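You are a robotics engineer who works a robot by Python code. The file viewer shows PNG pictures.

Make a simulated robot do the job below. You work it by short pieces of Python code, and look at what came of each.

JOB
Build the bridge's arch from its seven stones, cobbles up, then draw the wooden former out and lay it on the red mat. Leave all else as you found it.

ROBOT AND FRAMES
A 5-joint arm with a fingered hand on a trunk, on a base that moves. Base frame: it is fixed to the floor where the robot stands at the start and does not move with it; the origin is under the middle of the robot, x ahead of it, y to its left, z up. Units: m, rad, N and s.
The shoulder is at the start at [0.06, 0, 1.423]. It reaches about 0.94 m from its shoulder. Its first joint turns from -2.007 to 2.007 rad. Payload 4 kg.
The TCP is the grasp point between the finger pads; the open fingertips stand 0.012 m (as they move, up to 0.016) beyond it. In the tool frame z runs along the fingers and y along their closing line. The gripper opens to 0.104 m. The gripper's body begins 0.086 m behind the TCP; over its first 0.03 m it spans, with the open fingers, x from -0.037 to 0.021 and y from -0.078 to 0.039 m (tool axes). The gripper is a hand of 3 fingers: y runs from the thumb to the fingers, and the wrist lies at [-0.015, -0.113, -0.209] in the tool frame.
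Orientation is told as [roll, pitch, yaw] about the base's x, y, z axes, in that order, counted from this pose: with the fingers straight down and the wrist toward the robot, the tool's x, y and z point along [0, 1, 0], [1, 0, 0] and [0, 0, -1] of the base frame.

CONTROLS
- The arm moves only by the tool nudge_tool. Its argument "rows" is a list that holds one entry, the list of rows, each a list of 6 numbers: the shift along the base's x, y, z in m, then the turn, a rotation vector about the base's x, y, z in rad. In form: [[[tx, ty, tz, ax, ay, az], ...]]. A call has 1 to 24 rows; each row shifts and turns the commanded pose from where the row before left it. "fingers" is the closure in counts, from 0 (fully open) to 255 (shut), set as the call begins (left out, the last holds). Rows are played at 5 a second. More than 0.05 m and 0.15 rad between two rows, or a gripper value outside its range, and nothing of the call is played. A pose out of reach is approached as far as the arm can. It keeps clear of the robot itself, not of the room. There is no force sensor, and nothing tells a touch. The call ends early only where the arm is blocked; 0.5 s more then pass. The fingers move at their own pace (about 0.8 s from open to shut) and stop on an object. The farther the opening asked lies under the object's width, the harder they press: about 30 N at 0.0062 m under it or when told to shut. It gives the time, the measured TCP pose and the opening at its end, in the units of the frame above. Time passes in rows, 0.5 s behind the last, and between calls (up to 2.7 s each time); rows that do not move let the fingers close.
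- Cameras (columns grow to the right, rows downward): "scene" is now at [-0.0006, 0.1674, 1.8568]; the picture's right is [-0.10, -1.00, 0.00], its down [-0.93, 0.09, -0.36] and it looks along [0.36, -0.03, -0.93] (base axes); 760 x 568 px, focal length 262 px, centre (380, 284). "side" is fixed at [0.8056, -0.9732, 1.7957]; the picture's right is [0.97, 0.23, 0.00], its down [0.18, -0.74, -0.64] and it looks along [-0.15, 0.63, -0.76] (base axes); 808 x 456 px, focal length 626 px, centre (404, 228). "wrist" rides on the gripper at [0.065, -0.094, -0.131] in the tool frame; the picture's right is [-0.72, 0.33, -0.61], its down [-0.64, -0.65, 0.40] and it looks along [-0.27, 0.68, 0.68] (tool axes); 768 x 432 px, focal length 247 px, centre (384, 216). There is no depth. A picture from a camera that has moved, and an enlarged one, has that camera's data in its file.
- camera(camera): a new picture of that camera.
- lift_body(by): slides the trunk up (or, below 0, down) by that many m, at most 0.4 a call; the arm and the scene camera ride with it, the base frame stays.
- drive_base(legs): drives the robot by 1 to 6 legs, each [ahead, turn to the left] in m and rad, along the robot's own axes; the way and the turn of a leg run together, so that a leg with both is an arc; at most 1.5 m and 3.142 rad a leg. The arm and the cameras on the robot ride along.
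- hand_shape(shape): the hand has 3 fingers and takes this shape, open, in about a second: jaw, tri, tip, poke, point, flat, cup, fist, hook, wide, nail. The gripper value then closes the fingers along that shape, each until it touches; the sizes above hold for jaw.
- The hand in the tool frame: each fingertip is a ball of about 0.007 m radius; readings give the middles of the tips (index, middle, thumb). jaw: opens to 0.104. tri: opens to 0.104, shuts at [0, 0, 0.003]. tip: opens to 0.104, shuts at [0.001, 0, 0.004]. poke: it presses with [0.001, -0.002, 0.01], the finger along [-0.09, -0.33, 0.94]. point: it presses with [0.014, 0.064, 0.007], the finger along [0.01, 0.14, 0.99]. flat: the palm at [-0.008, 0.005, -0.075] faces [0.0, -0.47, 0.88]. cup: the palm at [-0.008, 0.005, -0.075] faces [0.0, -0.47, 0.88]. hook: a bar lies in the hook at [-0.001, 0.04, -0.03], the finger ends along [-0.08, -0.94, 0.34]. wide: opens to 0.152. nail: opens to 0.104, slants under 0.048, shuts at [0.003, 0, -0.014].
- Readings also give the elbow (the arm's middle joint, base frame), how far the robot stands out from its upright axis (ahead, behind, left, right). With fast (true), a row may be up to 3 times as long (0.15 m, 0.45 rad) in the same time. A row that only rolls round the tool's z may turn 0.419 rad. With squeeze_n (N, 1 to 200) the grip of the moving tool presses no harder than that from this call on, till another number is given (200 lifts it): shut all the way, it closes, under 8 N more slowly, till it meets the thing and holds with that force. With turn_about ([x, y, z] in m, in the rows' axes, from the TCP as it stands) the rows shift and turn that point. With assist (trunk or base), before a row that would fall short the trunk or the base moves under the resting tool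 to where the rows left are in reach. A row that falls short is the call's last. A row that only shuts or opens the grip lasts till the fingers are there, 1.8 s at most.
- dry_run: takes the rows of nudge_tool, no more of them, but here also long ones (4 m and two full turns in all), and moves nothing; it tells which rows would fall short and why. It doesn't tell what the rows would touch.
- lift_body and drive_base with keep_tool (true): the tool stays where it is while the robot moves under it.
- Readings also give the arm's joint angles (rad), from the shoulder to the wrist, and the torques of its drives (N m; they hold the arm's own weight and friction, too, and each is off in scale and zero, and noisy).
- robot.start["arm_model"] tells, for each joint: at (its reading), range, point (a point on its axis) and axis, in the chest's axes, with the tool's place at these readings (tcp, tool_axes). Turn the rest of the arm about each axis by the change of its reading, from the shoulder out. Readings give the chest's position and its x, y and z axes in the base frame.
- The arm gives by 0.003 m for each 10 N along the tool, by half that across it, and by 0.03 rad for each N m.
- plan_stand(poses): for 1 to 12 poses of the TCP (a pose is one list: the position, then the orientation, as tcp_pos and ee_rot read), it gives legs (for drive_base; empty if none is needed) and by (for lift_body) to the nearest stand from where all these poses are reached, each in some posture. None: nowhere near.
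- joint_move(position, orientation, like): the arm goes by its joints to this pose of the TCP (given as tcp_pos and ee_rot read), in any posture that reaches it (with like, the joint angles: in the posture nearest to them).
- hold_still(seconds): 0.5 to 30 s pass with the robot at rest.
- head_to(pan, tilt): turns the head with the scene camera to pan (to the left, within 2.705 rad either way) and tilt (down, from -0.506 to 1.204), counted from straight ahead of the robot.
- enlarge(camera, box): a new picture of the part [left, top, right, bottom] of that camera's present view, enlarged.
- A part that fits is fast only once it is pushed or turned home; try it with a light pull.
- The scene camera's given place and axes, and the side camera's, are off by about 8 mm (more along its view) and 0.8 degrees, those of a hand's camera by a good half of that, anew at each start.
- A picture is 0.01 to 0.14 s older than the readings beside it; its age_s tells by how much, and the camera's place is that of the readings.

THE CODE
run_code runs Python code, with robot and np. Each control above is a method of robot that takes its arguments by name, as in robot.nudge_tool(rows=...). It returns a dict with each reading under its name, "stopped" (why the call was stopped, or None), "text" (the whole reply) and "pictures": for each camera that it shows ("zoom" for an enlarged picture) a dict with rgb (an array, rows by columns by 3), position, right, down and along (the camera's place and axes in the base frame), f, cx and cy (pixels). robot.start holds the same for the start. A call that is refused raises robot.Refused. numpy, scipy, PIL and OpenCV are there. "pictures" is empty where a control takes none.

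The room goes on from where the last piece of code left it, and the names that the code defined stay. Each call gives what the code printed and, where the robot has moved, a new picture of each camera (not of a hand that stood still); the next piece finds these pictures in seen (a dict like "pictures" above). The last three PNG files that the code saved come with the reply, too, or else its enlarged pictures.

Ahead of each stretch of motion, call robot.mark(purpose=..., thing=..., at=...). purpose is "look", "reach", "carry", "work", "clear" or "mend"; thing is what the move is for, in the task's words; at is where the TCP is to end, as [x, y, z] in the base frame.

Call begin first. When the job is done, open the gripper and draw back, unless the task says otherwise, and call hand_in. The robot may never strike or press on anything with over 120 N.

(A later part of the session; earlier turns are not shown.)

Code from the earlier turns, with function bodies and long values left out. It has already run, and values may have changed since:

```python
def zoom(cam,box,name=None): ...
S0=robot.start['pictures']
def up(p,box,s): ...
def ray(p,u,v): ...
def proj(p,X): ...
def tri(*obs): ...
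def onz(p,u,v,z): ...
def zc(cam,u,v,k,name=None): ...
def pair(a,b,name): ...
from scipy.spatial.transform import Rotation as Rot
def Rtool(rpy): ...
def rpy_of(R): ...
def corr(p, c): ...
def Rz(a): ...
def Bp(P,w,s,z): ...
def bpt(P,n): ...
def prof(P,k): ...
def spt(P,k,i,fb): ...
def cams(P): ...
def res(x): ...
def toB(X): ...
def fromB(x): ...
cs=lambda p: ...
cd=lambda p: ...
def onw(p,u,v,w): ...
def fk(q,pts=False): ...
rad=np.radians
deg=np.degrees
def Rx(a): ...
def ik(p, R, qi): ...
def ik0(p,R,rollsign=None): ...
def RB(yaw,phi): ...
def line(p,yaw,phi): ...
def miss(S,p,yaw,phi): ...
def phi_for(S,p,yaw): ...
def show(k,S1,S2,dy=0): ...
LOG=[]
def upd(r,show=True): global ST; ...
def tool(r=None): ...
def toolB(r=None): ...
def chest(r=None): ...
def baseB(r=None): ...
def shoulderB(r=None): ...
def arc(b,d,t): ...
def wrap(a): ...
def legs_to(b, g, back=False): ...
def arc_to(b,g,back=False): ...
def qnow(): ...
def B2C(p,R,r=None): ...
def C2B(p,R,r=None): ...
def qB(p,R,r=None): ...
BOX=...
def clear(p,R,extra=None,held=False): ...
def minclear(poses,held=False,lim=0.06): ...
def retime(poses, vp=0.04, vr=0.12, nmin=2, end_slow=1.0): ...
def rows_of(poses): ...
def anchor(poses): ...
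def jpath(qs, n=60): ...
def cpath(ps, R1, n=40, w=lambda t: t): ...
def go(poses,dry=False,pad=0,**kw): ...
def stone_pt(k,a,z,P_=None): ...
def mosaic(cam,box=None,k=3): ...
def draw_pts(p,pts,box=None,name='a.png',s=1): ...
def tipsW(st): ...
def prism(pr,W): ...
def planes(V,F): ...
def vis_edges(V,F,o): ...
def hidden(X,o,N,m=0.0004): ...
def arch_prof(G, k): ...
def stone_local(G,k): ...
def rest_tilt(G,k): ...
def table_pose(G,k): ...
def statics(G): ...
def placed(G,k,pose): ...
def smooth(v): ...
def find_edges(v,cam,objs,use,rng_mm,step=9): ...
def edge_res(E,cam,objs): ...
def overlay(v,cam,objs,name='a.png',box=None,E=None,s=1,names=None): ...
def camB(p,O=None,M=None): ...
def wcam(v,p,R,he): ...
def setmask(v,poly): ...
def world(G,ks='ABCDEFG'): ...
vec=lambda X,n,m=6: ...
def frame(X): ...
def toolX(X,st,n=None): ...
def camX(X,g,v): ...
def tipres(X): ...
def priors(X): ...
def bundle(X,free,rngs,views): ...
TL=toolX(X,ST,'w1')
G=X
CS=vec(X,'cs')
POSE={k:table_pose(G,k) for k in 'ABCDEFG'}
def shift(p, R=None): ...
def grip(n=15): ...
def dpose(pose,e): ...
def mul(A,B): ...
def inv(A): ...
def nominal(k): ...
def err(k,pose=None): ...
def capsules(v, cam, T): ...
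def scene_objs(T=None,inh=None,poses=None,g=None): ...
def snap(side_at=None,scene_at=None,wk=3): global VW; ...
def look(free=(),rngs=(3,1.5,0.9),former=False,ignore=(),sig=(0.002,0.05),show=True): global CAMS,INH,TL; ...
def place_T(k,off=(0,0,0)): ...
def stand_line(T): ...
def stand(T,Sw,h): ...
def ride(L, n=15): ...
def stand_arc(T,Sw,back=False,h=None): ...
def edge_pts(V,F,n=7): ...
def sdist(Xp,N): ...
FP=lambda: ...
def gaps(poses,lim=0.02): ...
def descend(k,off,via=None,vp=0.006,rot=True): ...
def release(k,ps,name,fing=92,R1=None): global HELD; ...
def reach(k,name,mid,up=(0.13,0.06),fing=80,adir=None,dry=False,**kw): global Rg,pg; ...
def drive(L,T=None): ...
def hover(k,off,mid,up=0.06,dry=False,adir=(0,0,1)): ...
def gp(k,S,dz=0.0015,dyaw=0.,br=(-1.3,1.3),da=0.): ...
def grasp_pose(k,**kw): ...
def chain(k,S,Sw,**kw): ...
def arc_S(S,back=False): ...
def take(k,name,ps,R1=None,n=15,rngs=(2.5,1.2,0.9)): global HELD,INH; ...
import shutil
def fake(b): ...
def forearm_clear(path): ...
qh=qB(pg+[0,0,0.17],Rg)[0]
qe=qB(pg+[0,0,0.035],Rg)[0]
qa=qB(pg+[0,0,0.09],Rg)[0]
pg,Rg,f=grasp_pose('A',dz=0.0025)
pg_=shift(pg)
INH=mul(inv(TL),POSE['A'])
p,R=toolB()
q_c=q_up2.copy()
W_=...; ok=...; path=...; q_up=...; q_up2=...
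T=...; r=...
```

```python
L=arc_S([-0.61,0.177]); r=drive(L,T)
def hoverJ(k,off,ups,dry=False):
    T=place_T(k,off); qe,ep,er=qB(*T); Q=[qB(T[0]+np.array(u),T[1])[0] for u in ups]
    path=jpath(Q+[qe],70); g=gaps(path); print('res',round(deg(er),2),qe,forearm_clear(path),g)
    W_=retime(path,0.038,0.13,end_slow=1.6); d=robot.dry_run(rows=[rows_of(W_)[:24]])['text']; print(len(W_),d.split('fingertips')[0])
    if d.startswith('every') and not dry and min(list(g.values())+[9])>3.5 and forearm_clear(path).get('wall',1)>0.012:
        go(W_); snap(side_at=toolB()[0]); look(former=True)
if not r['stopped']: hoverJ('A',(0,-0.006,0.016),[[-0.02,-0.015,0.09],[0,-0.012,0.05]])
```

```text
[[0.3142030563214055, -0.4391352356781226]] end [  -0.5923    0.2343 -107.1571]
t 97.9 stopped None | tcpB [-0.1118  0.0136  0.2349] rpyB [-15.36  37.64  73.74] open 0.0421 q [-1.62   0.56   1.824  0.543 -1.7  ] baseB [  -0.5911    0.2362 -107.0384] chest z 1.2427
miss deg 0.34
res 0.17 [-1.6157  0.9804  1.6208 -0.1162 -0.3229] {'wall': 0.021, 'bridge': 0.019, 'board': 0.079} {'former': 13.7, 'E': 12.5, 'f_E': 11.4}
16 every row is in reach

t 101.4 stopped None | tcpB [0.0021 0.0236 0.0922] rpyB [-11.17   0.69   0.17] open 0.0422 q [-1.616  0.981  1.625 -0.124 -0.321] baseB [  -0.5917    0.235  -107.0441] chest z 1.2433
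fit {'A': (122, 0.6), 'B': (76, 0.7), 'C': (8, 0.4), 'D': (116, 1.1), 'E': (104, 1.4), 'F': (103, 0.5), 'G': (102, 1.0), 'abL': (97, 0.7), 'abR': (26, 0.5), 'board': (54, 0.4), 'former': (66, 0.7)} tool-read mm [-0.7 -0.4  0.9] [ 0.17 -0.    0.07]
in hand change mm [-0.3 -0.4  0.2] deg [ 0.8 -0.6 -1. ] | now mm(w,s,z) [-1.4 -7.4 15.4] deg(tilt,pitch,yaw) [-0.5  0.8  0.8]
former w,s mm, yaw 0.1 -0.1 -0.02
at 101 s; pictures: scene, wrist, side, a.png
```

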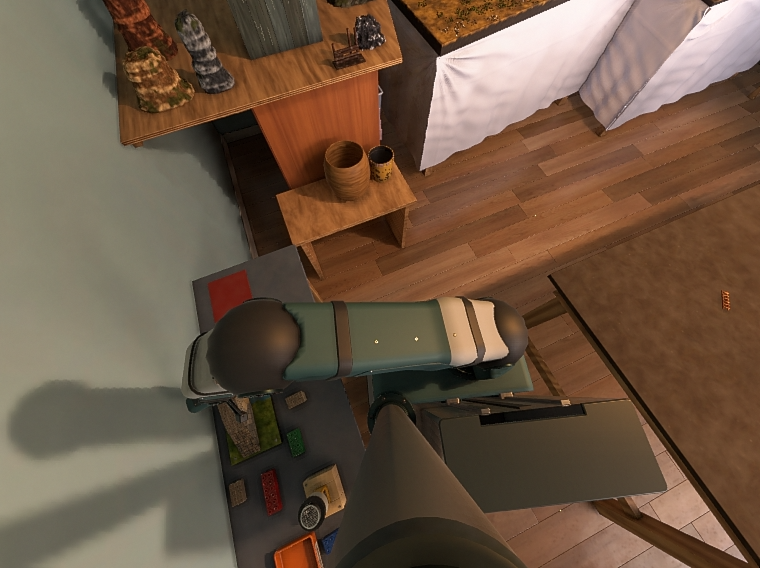

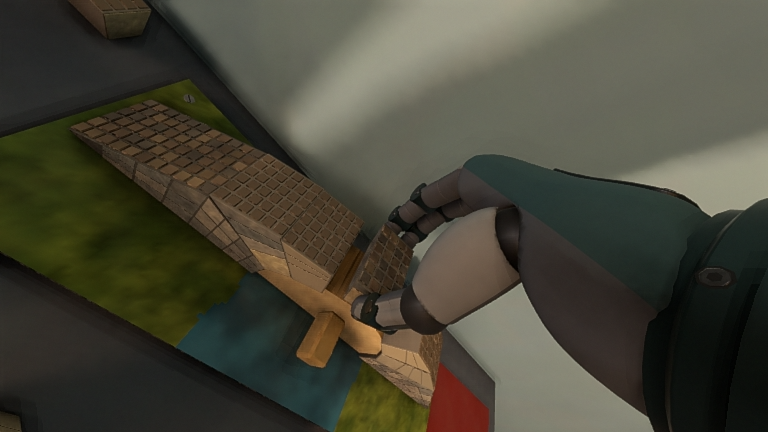

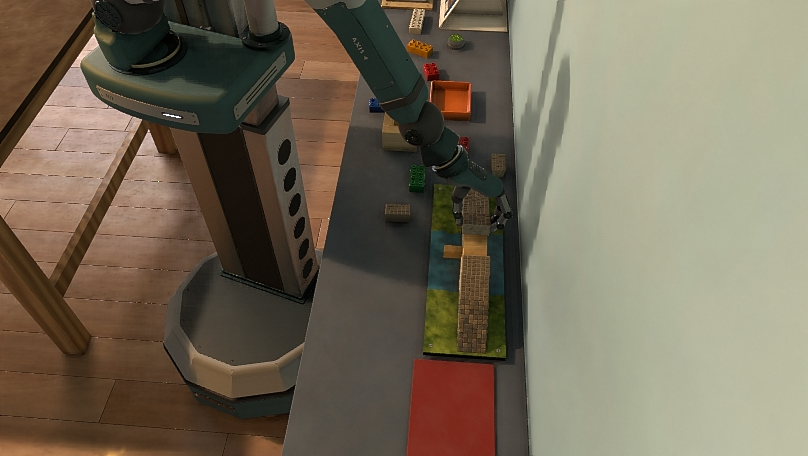

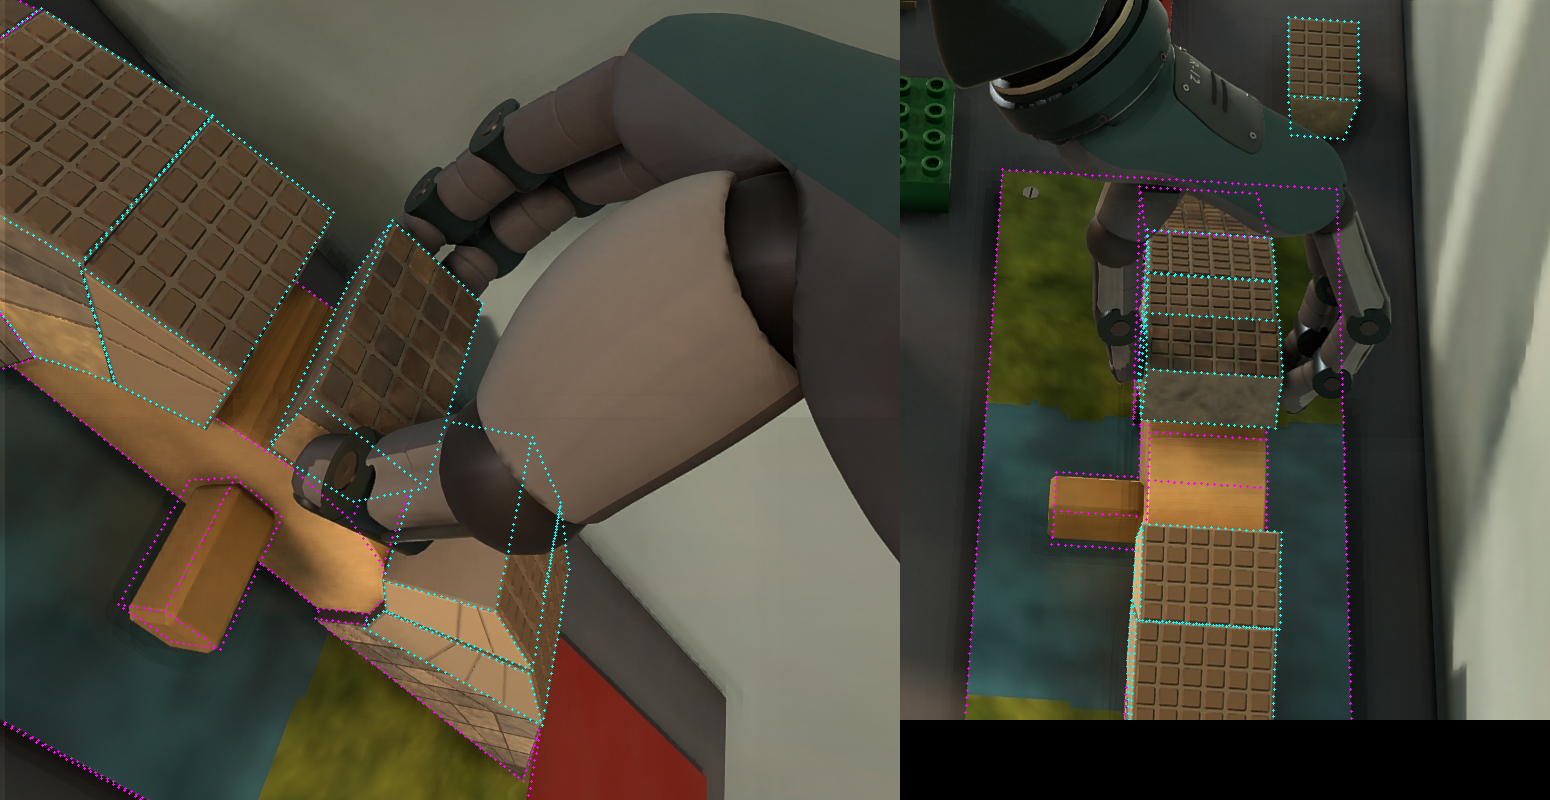

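```python
r=descend('A',(0.0,0.0003,0.0),via=(0,-0.0025,0.005),rot=True); print(r['joint torques'],LOG[-2]['joint torques'],r['fingertips'])
snap(side_at=toolB()[0]); look(former=True,rngs=(1.5,0.9))
```

```text
move mm [  1.4   7.6 -15.3] rot [ 0.76 -0.9  -0.58] residual 0.32
t 102.8 stopped None | tcpB [0.0046 0.0291 0.0788] rpyB [-10.49  -0.23  -0.46] open 0.0418 q [-1.627  1.016  1.616 -0.162 -0.297] baseB [  -0.5918    0.2348 -107.0498] chest z 1.2434
[-2.09, -19.25, -0.38, -4.92, 0.12, -0.49, 0.09] [-0.25, -20.5, -0.34, -6.07, 0.12, -0.78, -0.04] [[0.0063, 0.0282, 0.0041], [-0.0108, 0.0274, 0.0035], [-0.0001, -0.0307, 0.0031]]
fit {'A': (101, 0.6), 'B': (55, 0.5), 'D': (99, 0.8), 'E': (118, 0.7), 'F': (109, 0.5), 'G': (110, 1.0), 'abL': (74, 1.7), 'abR': (28, 0.6), 'board': (36, 0.7), 'former': (42, 0.7)} tool-read mm [-1.1  0.7 -1.2] [ 0.05  0.01 -0.07]
in hand change mm [ 0.2 -0.3 -0.7] deg [ 0.2  0.6 -0.4] | now mm(w,s,z) [ 0.4 -0.3  0.4] deg(tilt,pitch,yaw) [0.6 0.2 0.4]
former w,s mm, yaw -0.3 0.6 -0.36
at 103 s; pictures: scene, wrist, side, a.png
```

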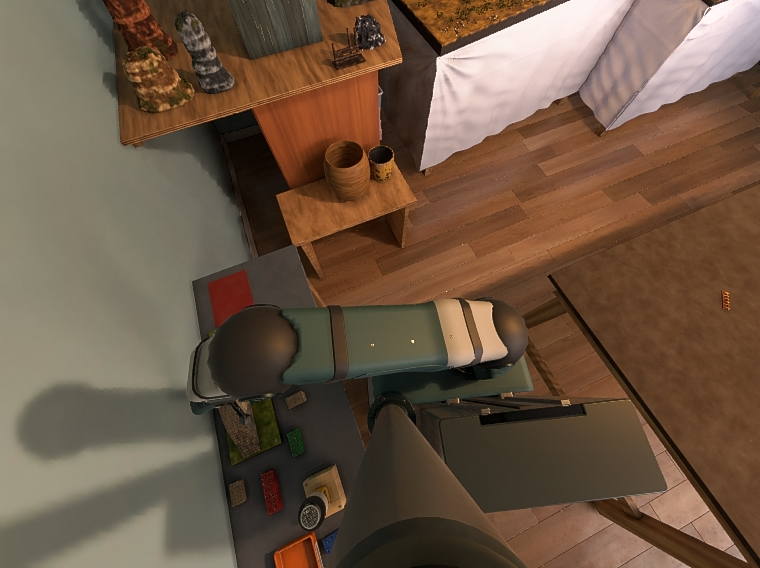

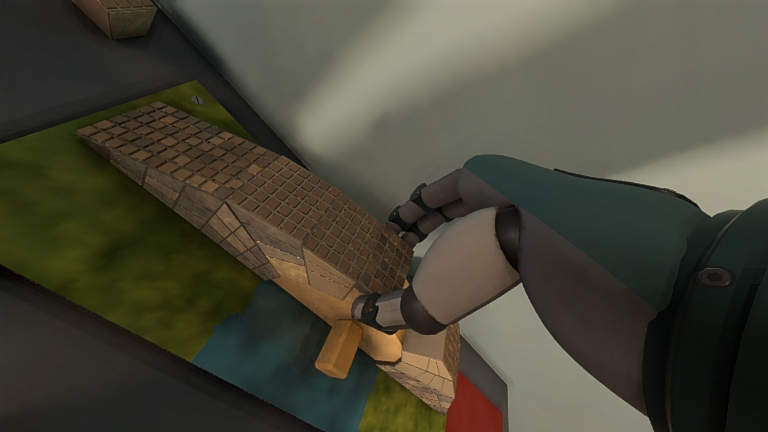

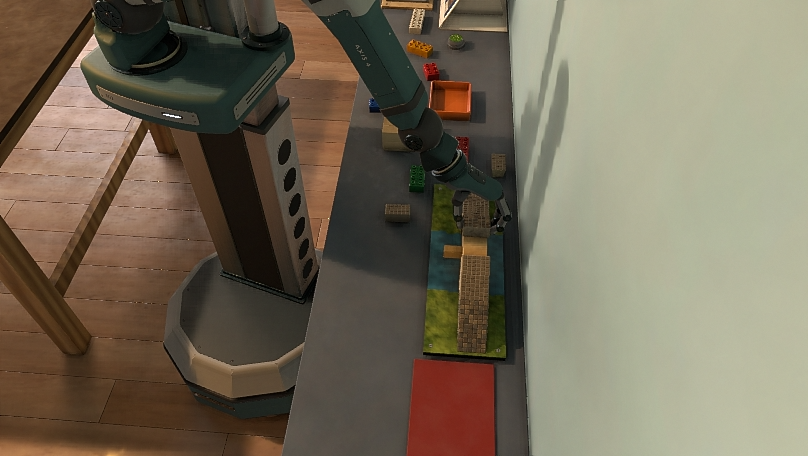

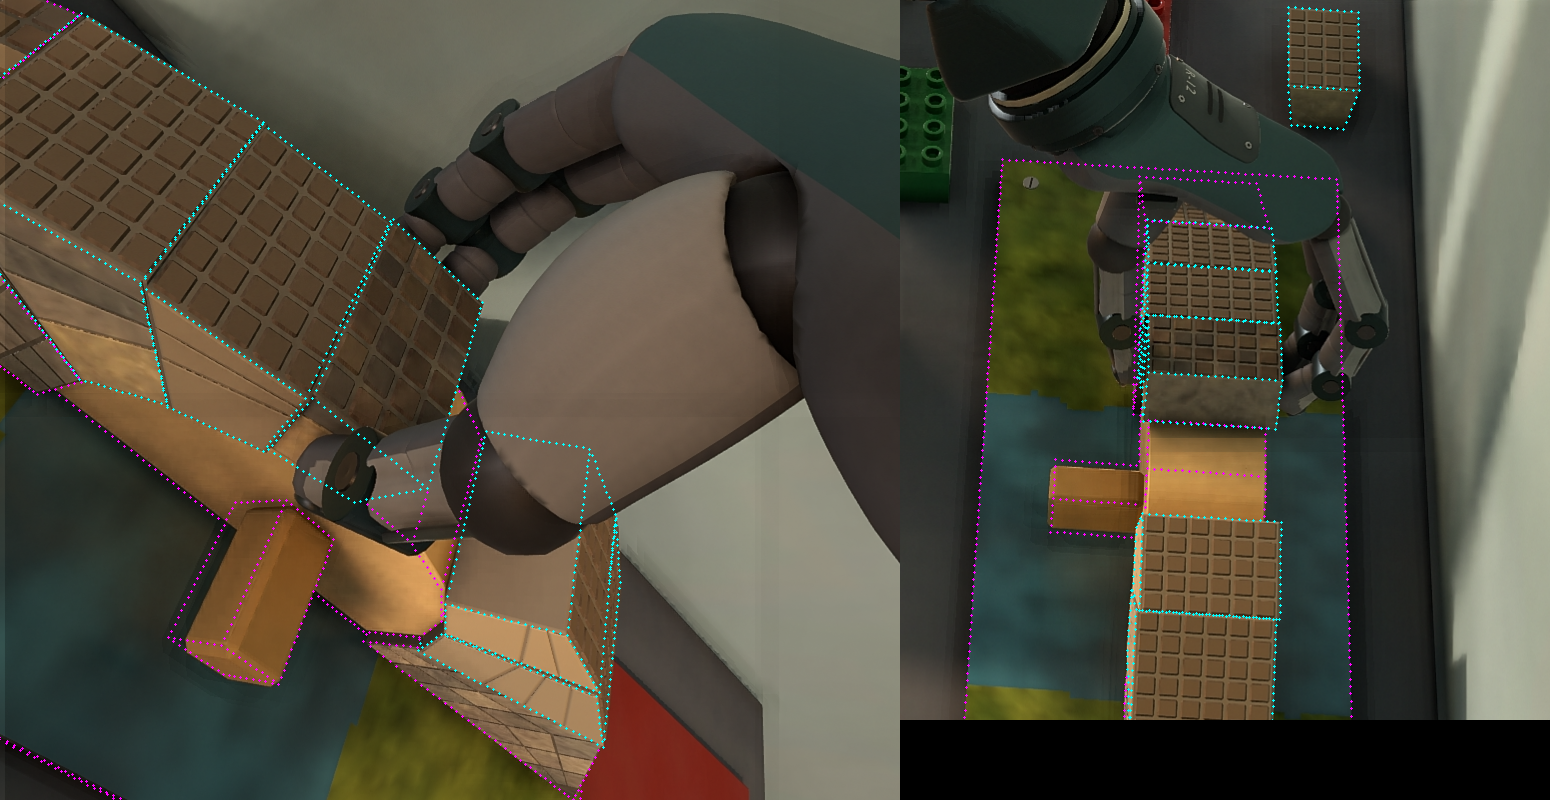

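```python
G['fs']=-0.0003; G['fw']=0.0002; G['fa']=0.
POSE['A']=(nominal('A')[0]+[0.0003,0.0,0.0001],np.eye(3))
r=release('A',[[-0.001,0.002,0.035],[-0.018,0.008,0.052]],'third left stone')
snap(side_at=[0,0.02,0.06]); look(free=['A'],rngs=(1.5,0.9),sig=(0.001,0.015)); shutil.copy('a.png','c.png')
S=chain('C',shoulderB()[:2],-0.585)
if np.linalg.norm(POSE['A'][0]-nominal('A')[0])<0.002:
    reach('C','third right stone',[[-0.08,0.07,0.14]],up=(0.10,0.05),fing=92,dz=0.0025)
```

```text
t 104.8 stopped None | tcpB [-0.0123  0.0381  0.1293] rpyB [-10.31  -0.23  -0.23] open 0.0688 q [-1.632  0.86   1.745 -0.134 -0.291] baseB [  -0.5917    0.235  -107.0498] chest z 1.2433
fit {'A': (135, 0.6), 'B': (71, 0.6), 'C': (32, 3.5), 'D': (131, 1.1), 'E': (135, 0.8), 'F': (75, 1.4), 'G': (108, 1.2), 'abL': (138, 1.2), 'abR': (58, 1.1), 'board': (71, 0.4), 'former': (51, 1.3)} tool-read mm [-1.   0.4 -0.9] [-0.1   0.17 -0.1 ]
A mm(w,s,z) [ 0.1 -0.2  0.2] deg(tilt,pitch,yaw) [ 0.5 -0.3 -0.1]
C from [-0.609  0.178] pick phi -8.7 az -8.7 r 0.34 | place phi 9.4 az 12.2 r 0.48 stand [-0.585  -0.1784]
phi -8.7 [-0.1549  0.1138  0.0078] q [-1.7157  1.036   2.1168 -0.6725 -0.2502] res 0.0 {'table': 0.006, 'wall': 0.036, 'bridge': 0.048, 'green': 0.049, 'board': 0.022} {'f_board': 13.3, 'f_C': 6.1}
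10 every row is in reach

t 107.0 stopped None | tcpB [-0.157   0.1136  0.0075] rpyB [-8.59  0.    2.41] open 0.0688 q [-1.716  1.035  2.126 -0.679 -0.244] baseB [  -0.5916    0.2351 -107.0498] chest z 1.2433
fit {'B': (57, 1.0), 'C': (117, 0.8), 'D': (40, 1.2), 'E': (11, 0.6), 'F': (15, 1.4), 'G': (11, 1.5), 'abL': (79, 0.5), 'abR': (15, 0.4), 'board': (55, 0.4), 'former': (2, 0.1)} tool-read mm [-0.7  1.5  0.2] [-0.07  0.13 -0.04]
tool - target mm [-2.9  1.4 -0.2]
at 107 s; pictures: scene, wrist, side, c.png, a.png
```

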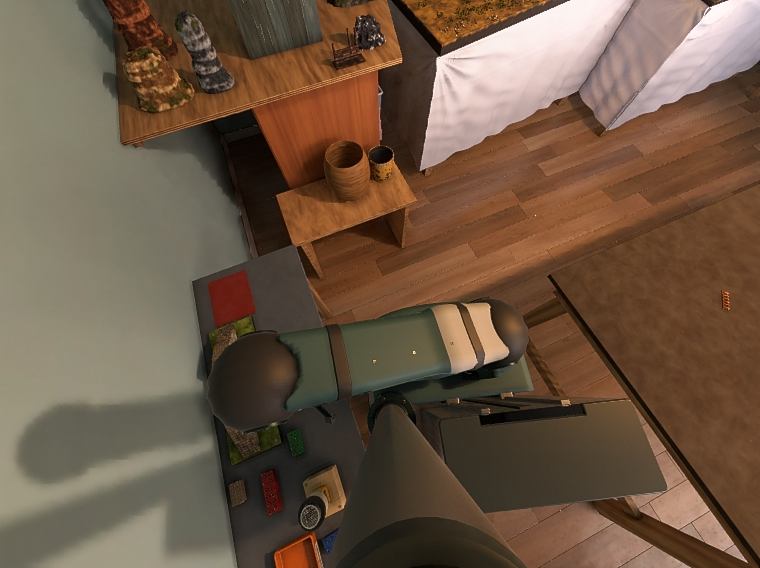

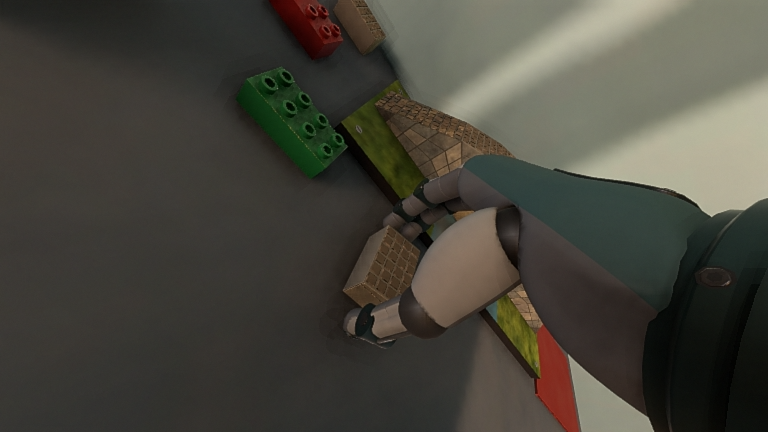

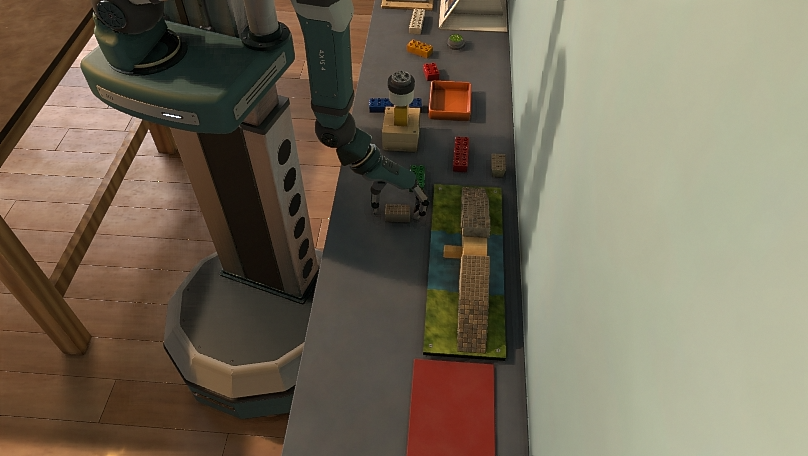

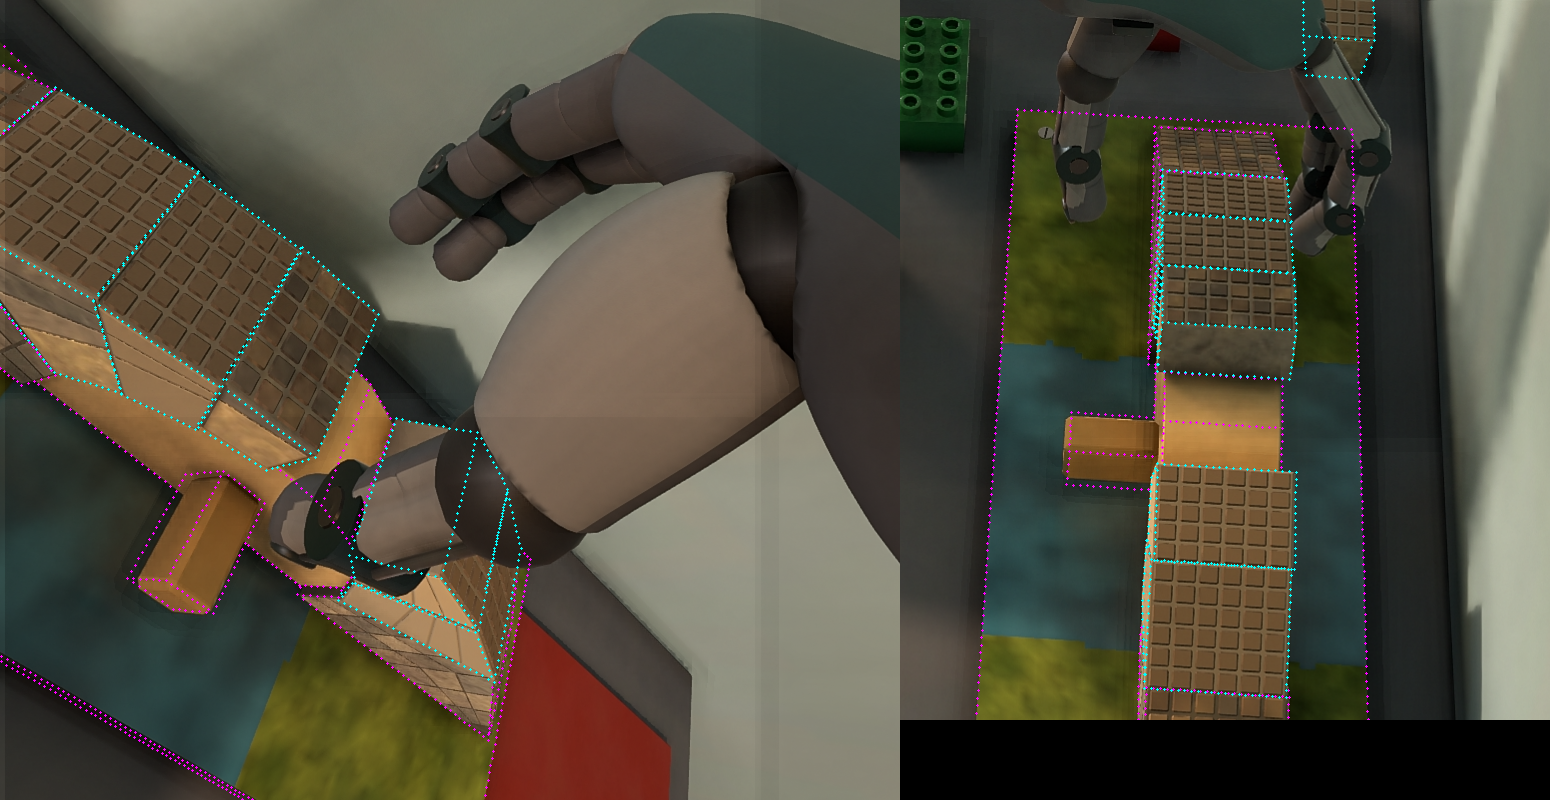

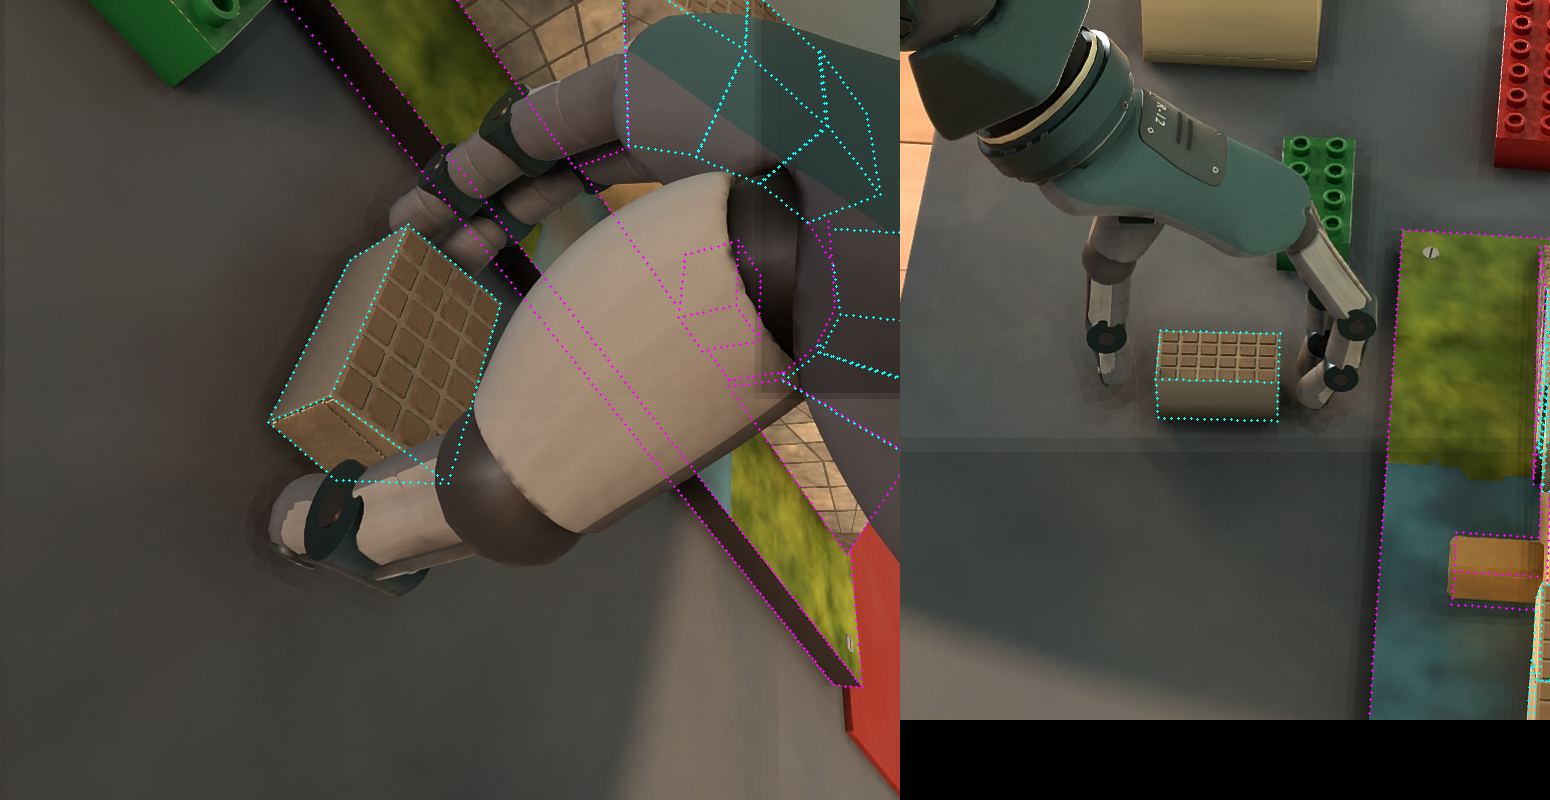

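```python
BOX['arch']=([-0.026,-0.09,0],[0.026,0.09,0.089])
take('C','third right stone',[[0,0,0.08],[0.0,-0.01,0.12]])
T=place_T('C'); L=stand_arc(T,-0.53); pp=ride(L); print(minclear(pp,True,0.1),pp[-1][0])
r8=fake(arc(baseB(),*L[0])); S8=shoulderB(r8)
for dy in (-4,-6,-8,-10):
    pB,RB_,fB=gp('B',S8,dz=0.003,dyaw=rad(dy),br=(-1.3,0)); q,ep,er=qB(pB,RB_,r8); print(dy,round(deg(fB),1),pB,q,{n:round(v,3) for n,v in clear(pB,RB_).items() if v<0.05})
print(toB(onz(corr(S0['scene'],CS),486.2,294.6,0)))
```

```text
t 108.5 stopped None | tcpB [-0.1568  0.1134  0.0074] rpyB [-8.59  0.    2.41] open 0.0446 q [-1.716  1.035  2.124 -0.679 -0.246] baseB [  -0.5918    0.235  -107.0441] chest z 1.2433
[[0.0058, 0.0276, 0.004], [-0.0111, 0.0271, 0.004], [0.0004, -0.0331, 0.0025]]
{'table': 0.006, 'green': 0.049, 'board': 0.024}
t 110.1 stopped None | tcpB [-0.1582  0.1056  0.1277] rpyB [-9.22  0.    2.29] open 0.0418 q [-1.696  0.654  2.288 -0.464 -0.265] baseB [  -0.5917    0.2351 -107.0441] chest z 1.2433
fit {'B': (64, 0.5), 'C': (113, 0.4), 'D': (59, 1.9), 'E': (16, 0.7), 'abL': (75, 0.4), 'abR': (3, 0.9), 'board': (50, 0.4)} tool-read mm [ 0.  -0.3  0.2] [-0.06  0.1   0.04]
in hand change mm [ 0.3 -0.4  0.2] deg [0.3 0.2 1.2] | now mm(w,s,z) [-160.6  129.3   50. ] deg(tilt,pitch,yaw) [-18.5  -0.2   1.4]
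place [ 0.0025 -0.0262  0.0786] [ 9.252  -0.2467  0.9161]
az 12.9 J1 75.0 S [-0.53   -0.1726] base [-0.5581 -0.1195] r 0.430 dist 0.455 leg 0.312
[[0.36554427308845466, 0.7841870610871959]] end [ -0.5581  -0.1195 -62.1135]
{'arch': 0.091} [-0.1597  0.095   0.1277]
-4 -50.5 [0.0502 0.2755 0.0047] [-1.7755  1.4287  1.2101 -0.5348 -1.11  ] {'table': 0.001, 'wall': 0.022, 'bridge': 0.045, 'green': 0.011, 'red': 0.022, 'board': 0.023}
-6 -46.3 [0.0504 0.2756 0.005 ] [-1.7729  1.4155  1.1924 -0.4526 -1.0491] {'table': 0.001, 'wall': 0.02, 'bridge': 0.05, 'green': 0.022, 'red': 0.027, 'board': 0.024}
-8 -42.7 [0.0507 0.2757 0.0052] [-1.7704  1.4076  1.1718 -0.3807 -0.9922] {'table': 0.001, 'wall': 0.018, 'green': 0.031, 'red': 0.032, 'board': 0.024}
-10 -39.4 [0.0509 0.2758 0.0054] [-1.7679  1.4033  1.1498 -0.317  -0.9384] {'table': 0.002, 'wall': 0.016, 'green': 0.04, 'red': 0.034, 'board': 0.024}
[-0.2594 -0.3694 -0.8122]
at 110 s; pictures: scene, wrist, side, a.png
```

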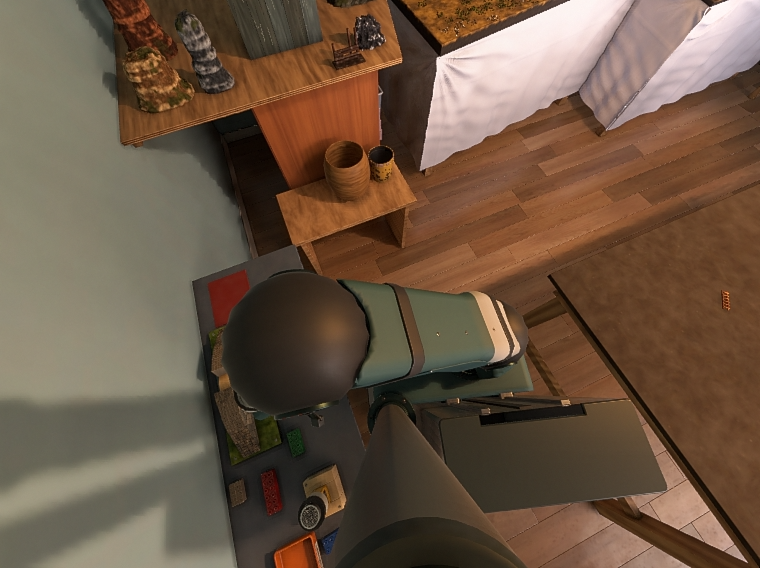

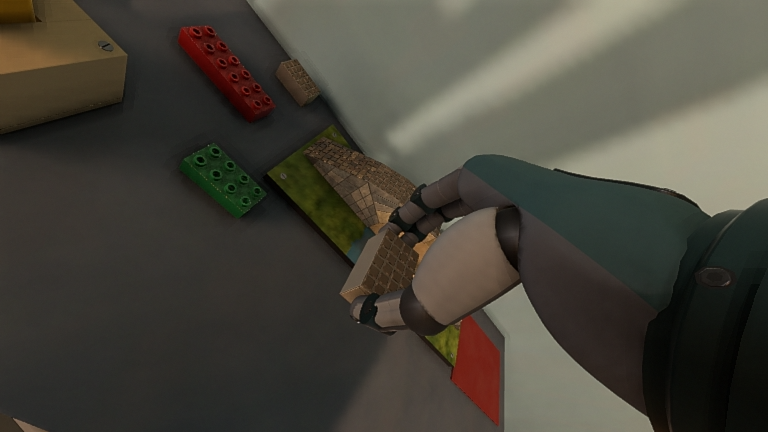

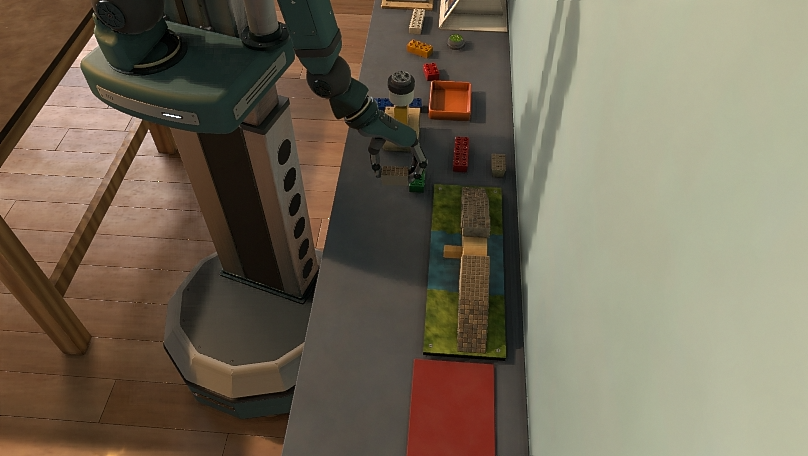

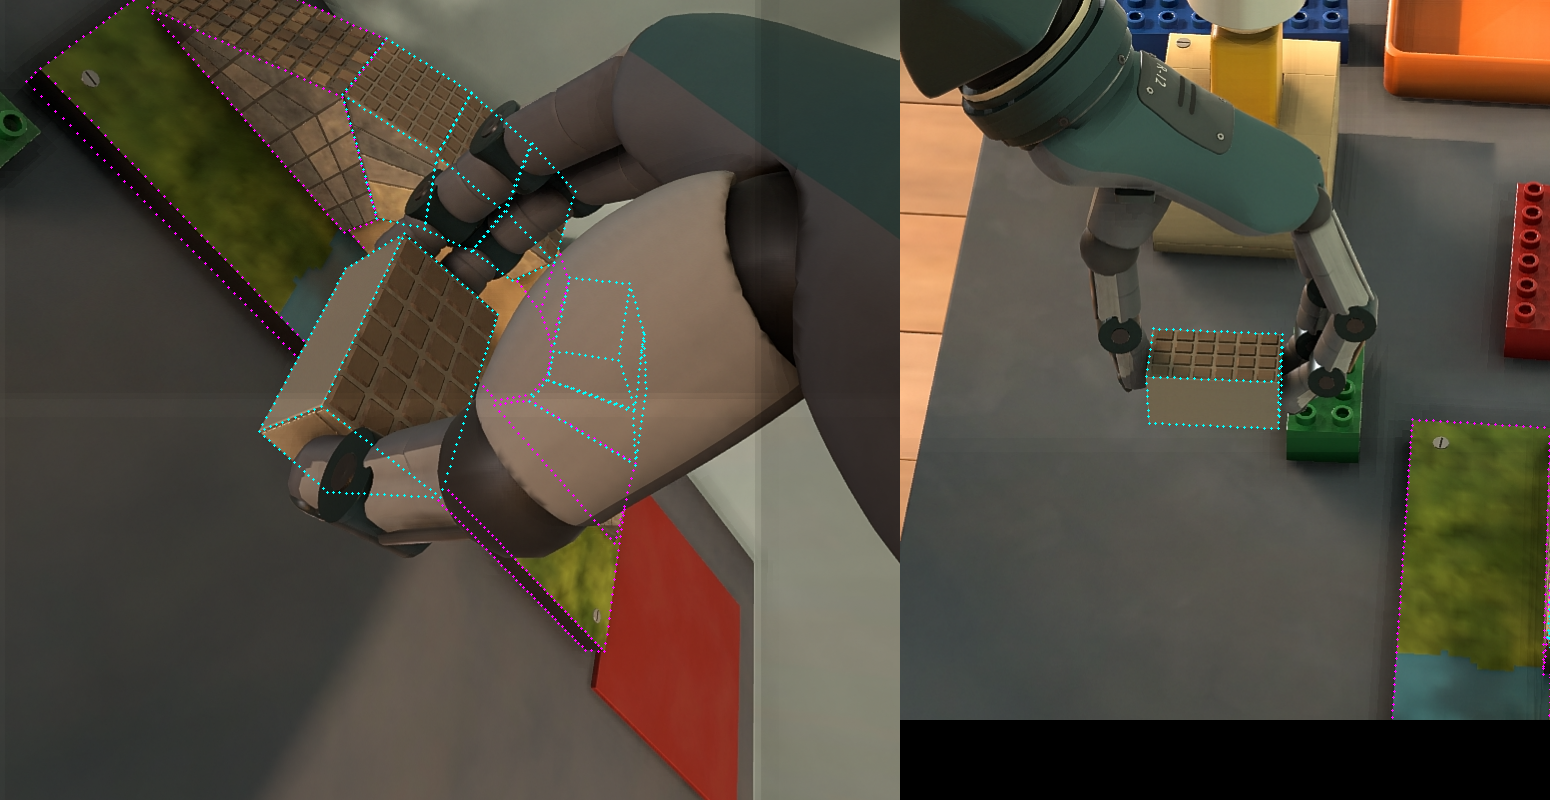

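```python
L=stand_arc(T,-0.508); pp=ride(L); print(minclear(pp,True,0.1),pp[-1][0])
r=drive(L,T)
if not r['stopped']: hover('C',(0,0.006,0.016),[[-0.07,0.03,0.15]],up=0.05,adir=(0,0.15,1))
```

```text
az 12.9 J1 69.5 S [-0.508  -0.1675] base [-0.541  -0.1174] r 0.407 dist 0.434 leg 0.302
[[0.3679614652447489, 0.8805306993029198]] end [ -0.541   -0.1174 -56.5934]
{'bridge': 0.1, 'green': 0.095, 'arch': 0.09} [-0.1651  0.1344  0.1277]
t 113.0 stopped None | tcpB [-0.1639  0.1327  0.1278] rpyB [-9.28 -0.06 52.83] open 0.0415 q [-1.696  0.654  2.286 -0.461 -0.267] baseB [ -0.5402  -0.1201 -56.3902] chest z 1.2438
miss deg 0.39
res 0.55 [-1.2247  0.8416  2.0301 -0.3973  0.2752] {'wall': 0.021, 'bridge': 0.02, 'arch': 0.004} {'former': 13.3, 'A': 14.2, 'f_A': 17.9, 'F': 13.0, 'f_F': 12.0}
13 every row is in reach

t 115.7 stopped None | tcpB [ 0.0035 -0.0185  0.0952] rpyB [9.51 0.   1.49] open 0.0415 q [-1.227  0.836  2.028 -0.387  0.272] baseB [ -0.5403  -0.12   -56.3902] chest z 1.2438
fit {'A': (86, 0.8), 'B': (120, 0.4), 'C': (106, 0.7), 'D': (88, 1.1), 'E': (87, 0.9), 'F': (89, 1.3), 'G': (129, 0.8), 'abL': (96, 0.9), 'abR': (92, 0.8), 'board': (61, 0.4), 'former': (44, 1.3)} tool-read mm [-1.1 -0.2 -0.1] [0.02 0.1  0.  ]
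in hand change mm [ 0.  -0.5 -0.8] deg [ 0.8  0.1 -0.4] | now mm(w,s,z) [-0.7  7.4 17.2] deg(tilt,pitch,yaw) [0.4 1.  1.1]
former w,s mm, yaw 0.2 0.0 0.04
at 116 s; pictures: scene, wrist, side, a.png
```

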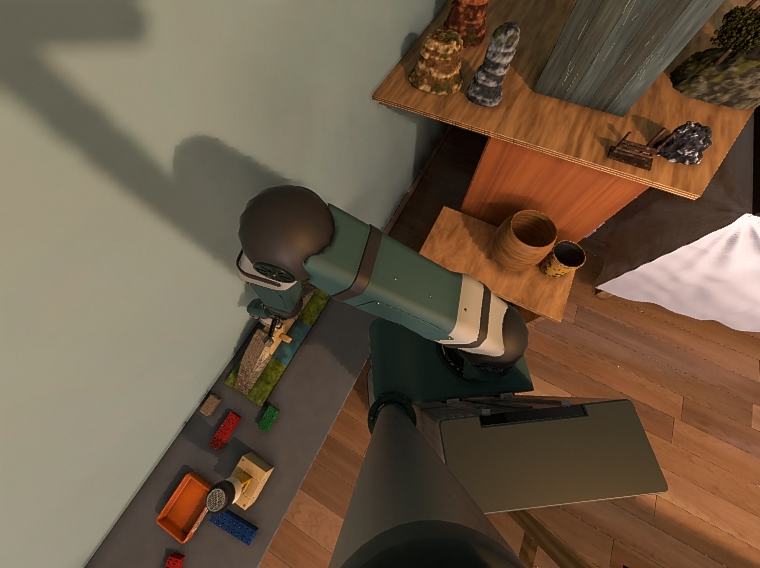

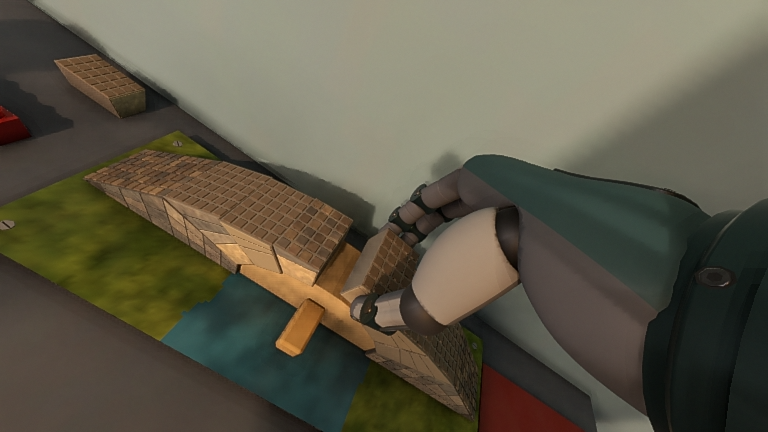

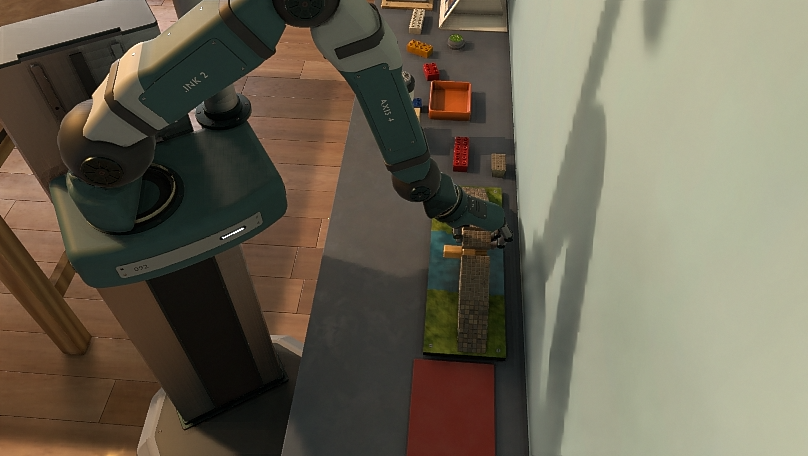

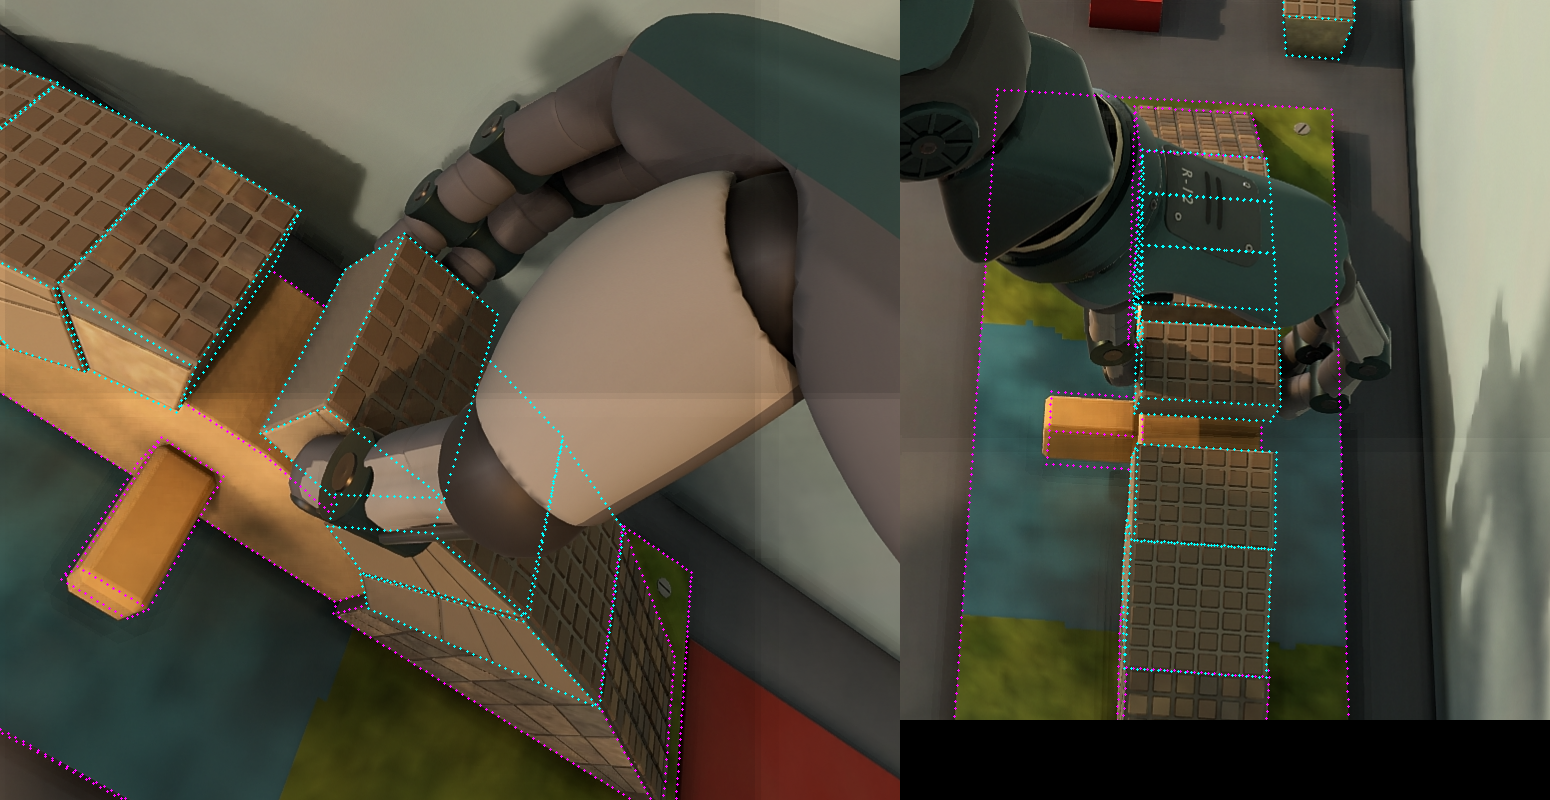

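```python
r=descend('C',(-0.0002,-0.0005,0.0),via=(0,0.0025,0.005),rot=True); print(r['joint torques'],LOG[-2]['joint torques'],r['fingertips'])
snap(side_at=toolB()[0]); look(free=['A'],former=False,rngs=(1.5,0.9),sig=(0.001,0.015))
a=zc('wrist',325,275,5,'b.png')
```

```text
move mm [  0.4  -7.9 -17.2] rot [ 0.14 -0.91 -0.67] residual 0.7
t 117.2 stopped None | tcpB [ 0.0027 -0.0272  0.0791] rpyB [ 9.51 -0.97  0.74] open 0.0415 q [-1.211  0.885  2.023 -0.449  0.269] baseB [ -0.5405  -0.1198 -56.3902] chest z 1.2439
[0.4, -16.88, -0.35, -2.92, 0.12, -0.56, -0.12] [-0.06, -18.35, -0.42, -4.14, 0.12, -0.96, -0.05] [[0.0058, 0.0276, 0.004], [-0.0111, 0.0271, 0.004], [0.0002, -0.0321, 0.0033]]
fit {'A': (101, 0.6), 'B': (111, 0.3), 'C': (83, 0.3), 'D': (104, 1.1), 'E': (90, 0.4), 'F': (68, 1.3), 'G': (115, 1.2), 'abL': (106, 0.9), 'abR': (90, 1.0), 'board': (56, 0.5), 'former': (39, 0.9)} tool-read mm [-0.6 -0.1  0.5] [-0.05  0.16  0.01]
in hand change mm [0.2 0.2 0. ] deg [-0.7  0.6  0.2] | now mm(w,s,z) [-0.7 -0.9  1.6] deg(tilt,pitch,yaw) [ 1.  -0.6  0.1]
A mm(w,s,z) [ 0.8 -0.4  0.6] deg(tilt,pitch,yaw) [0.9 1.3 0.6]
at 117 s; pictures: scene, wrist, side, a.png, b.png
```

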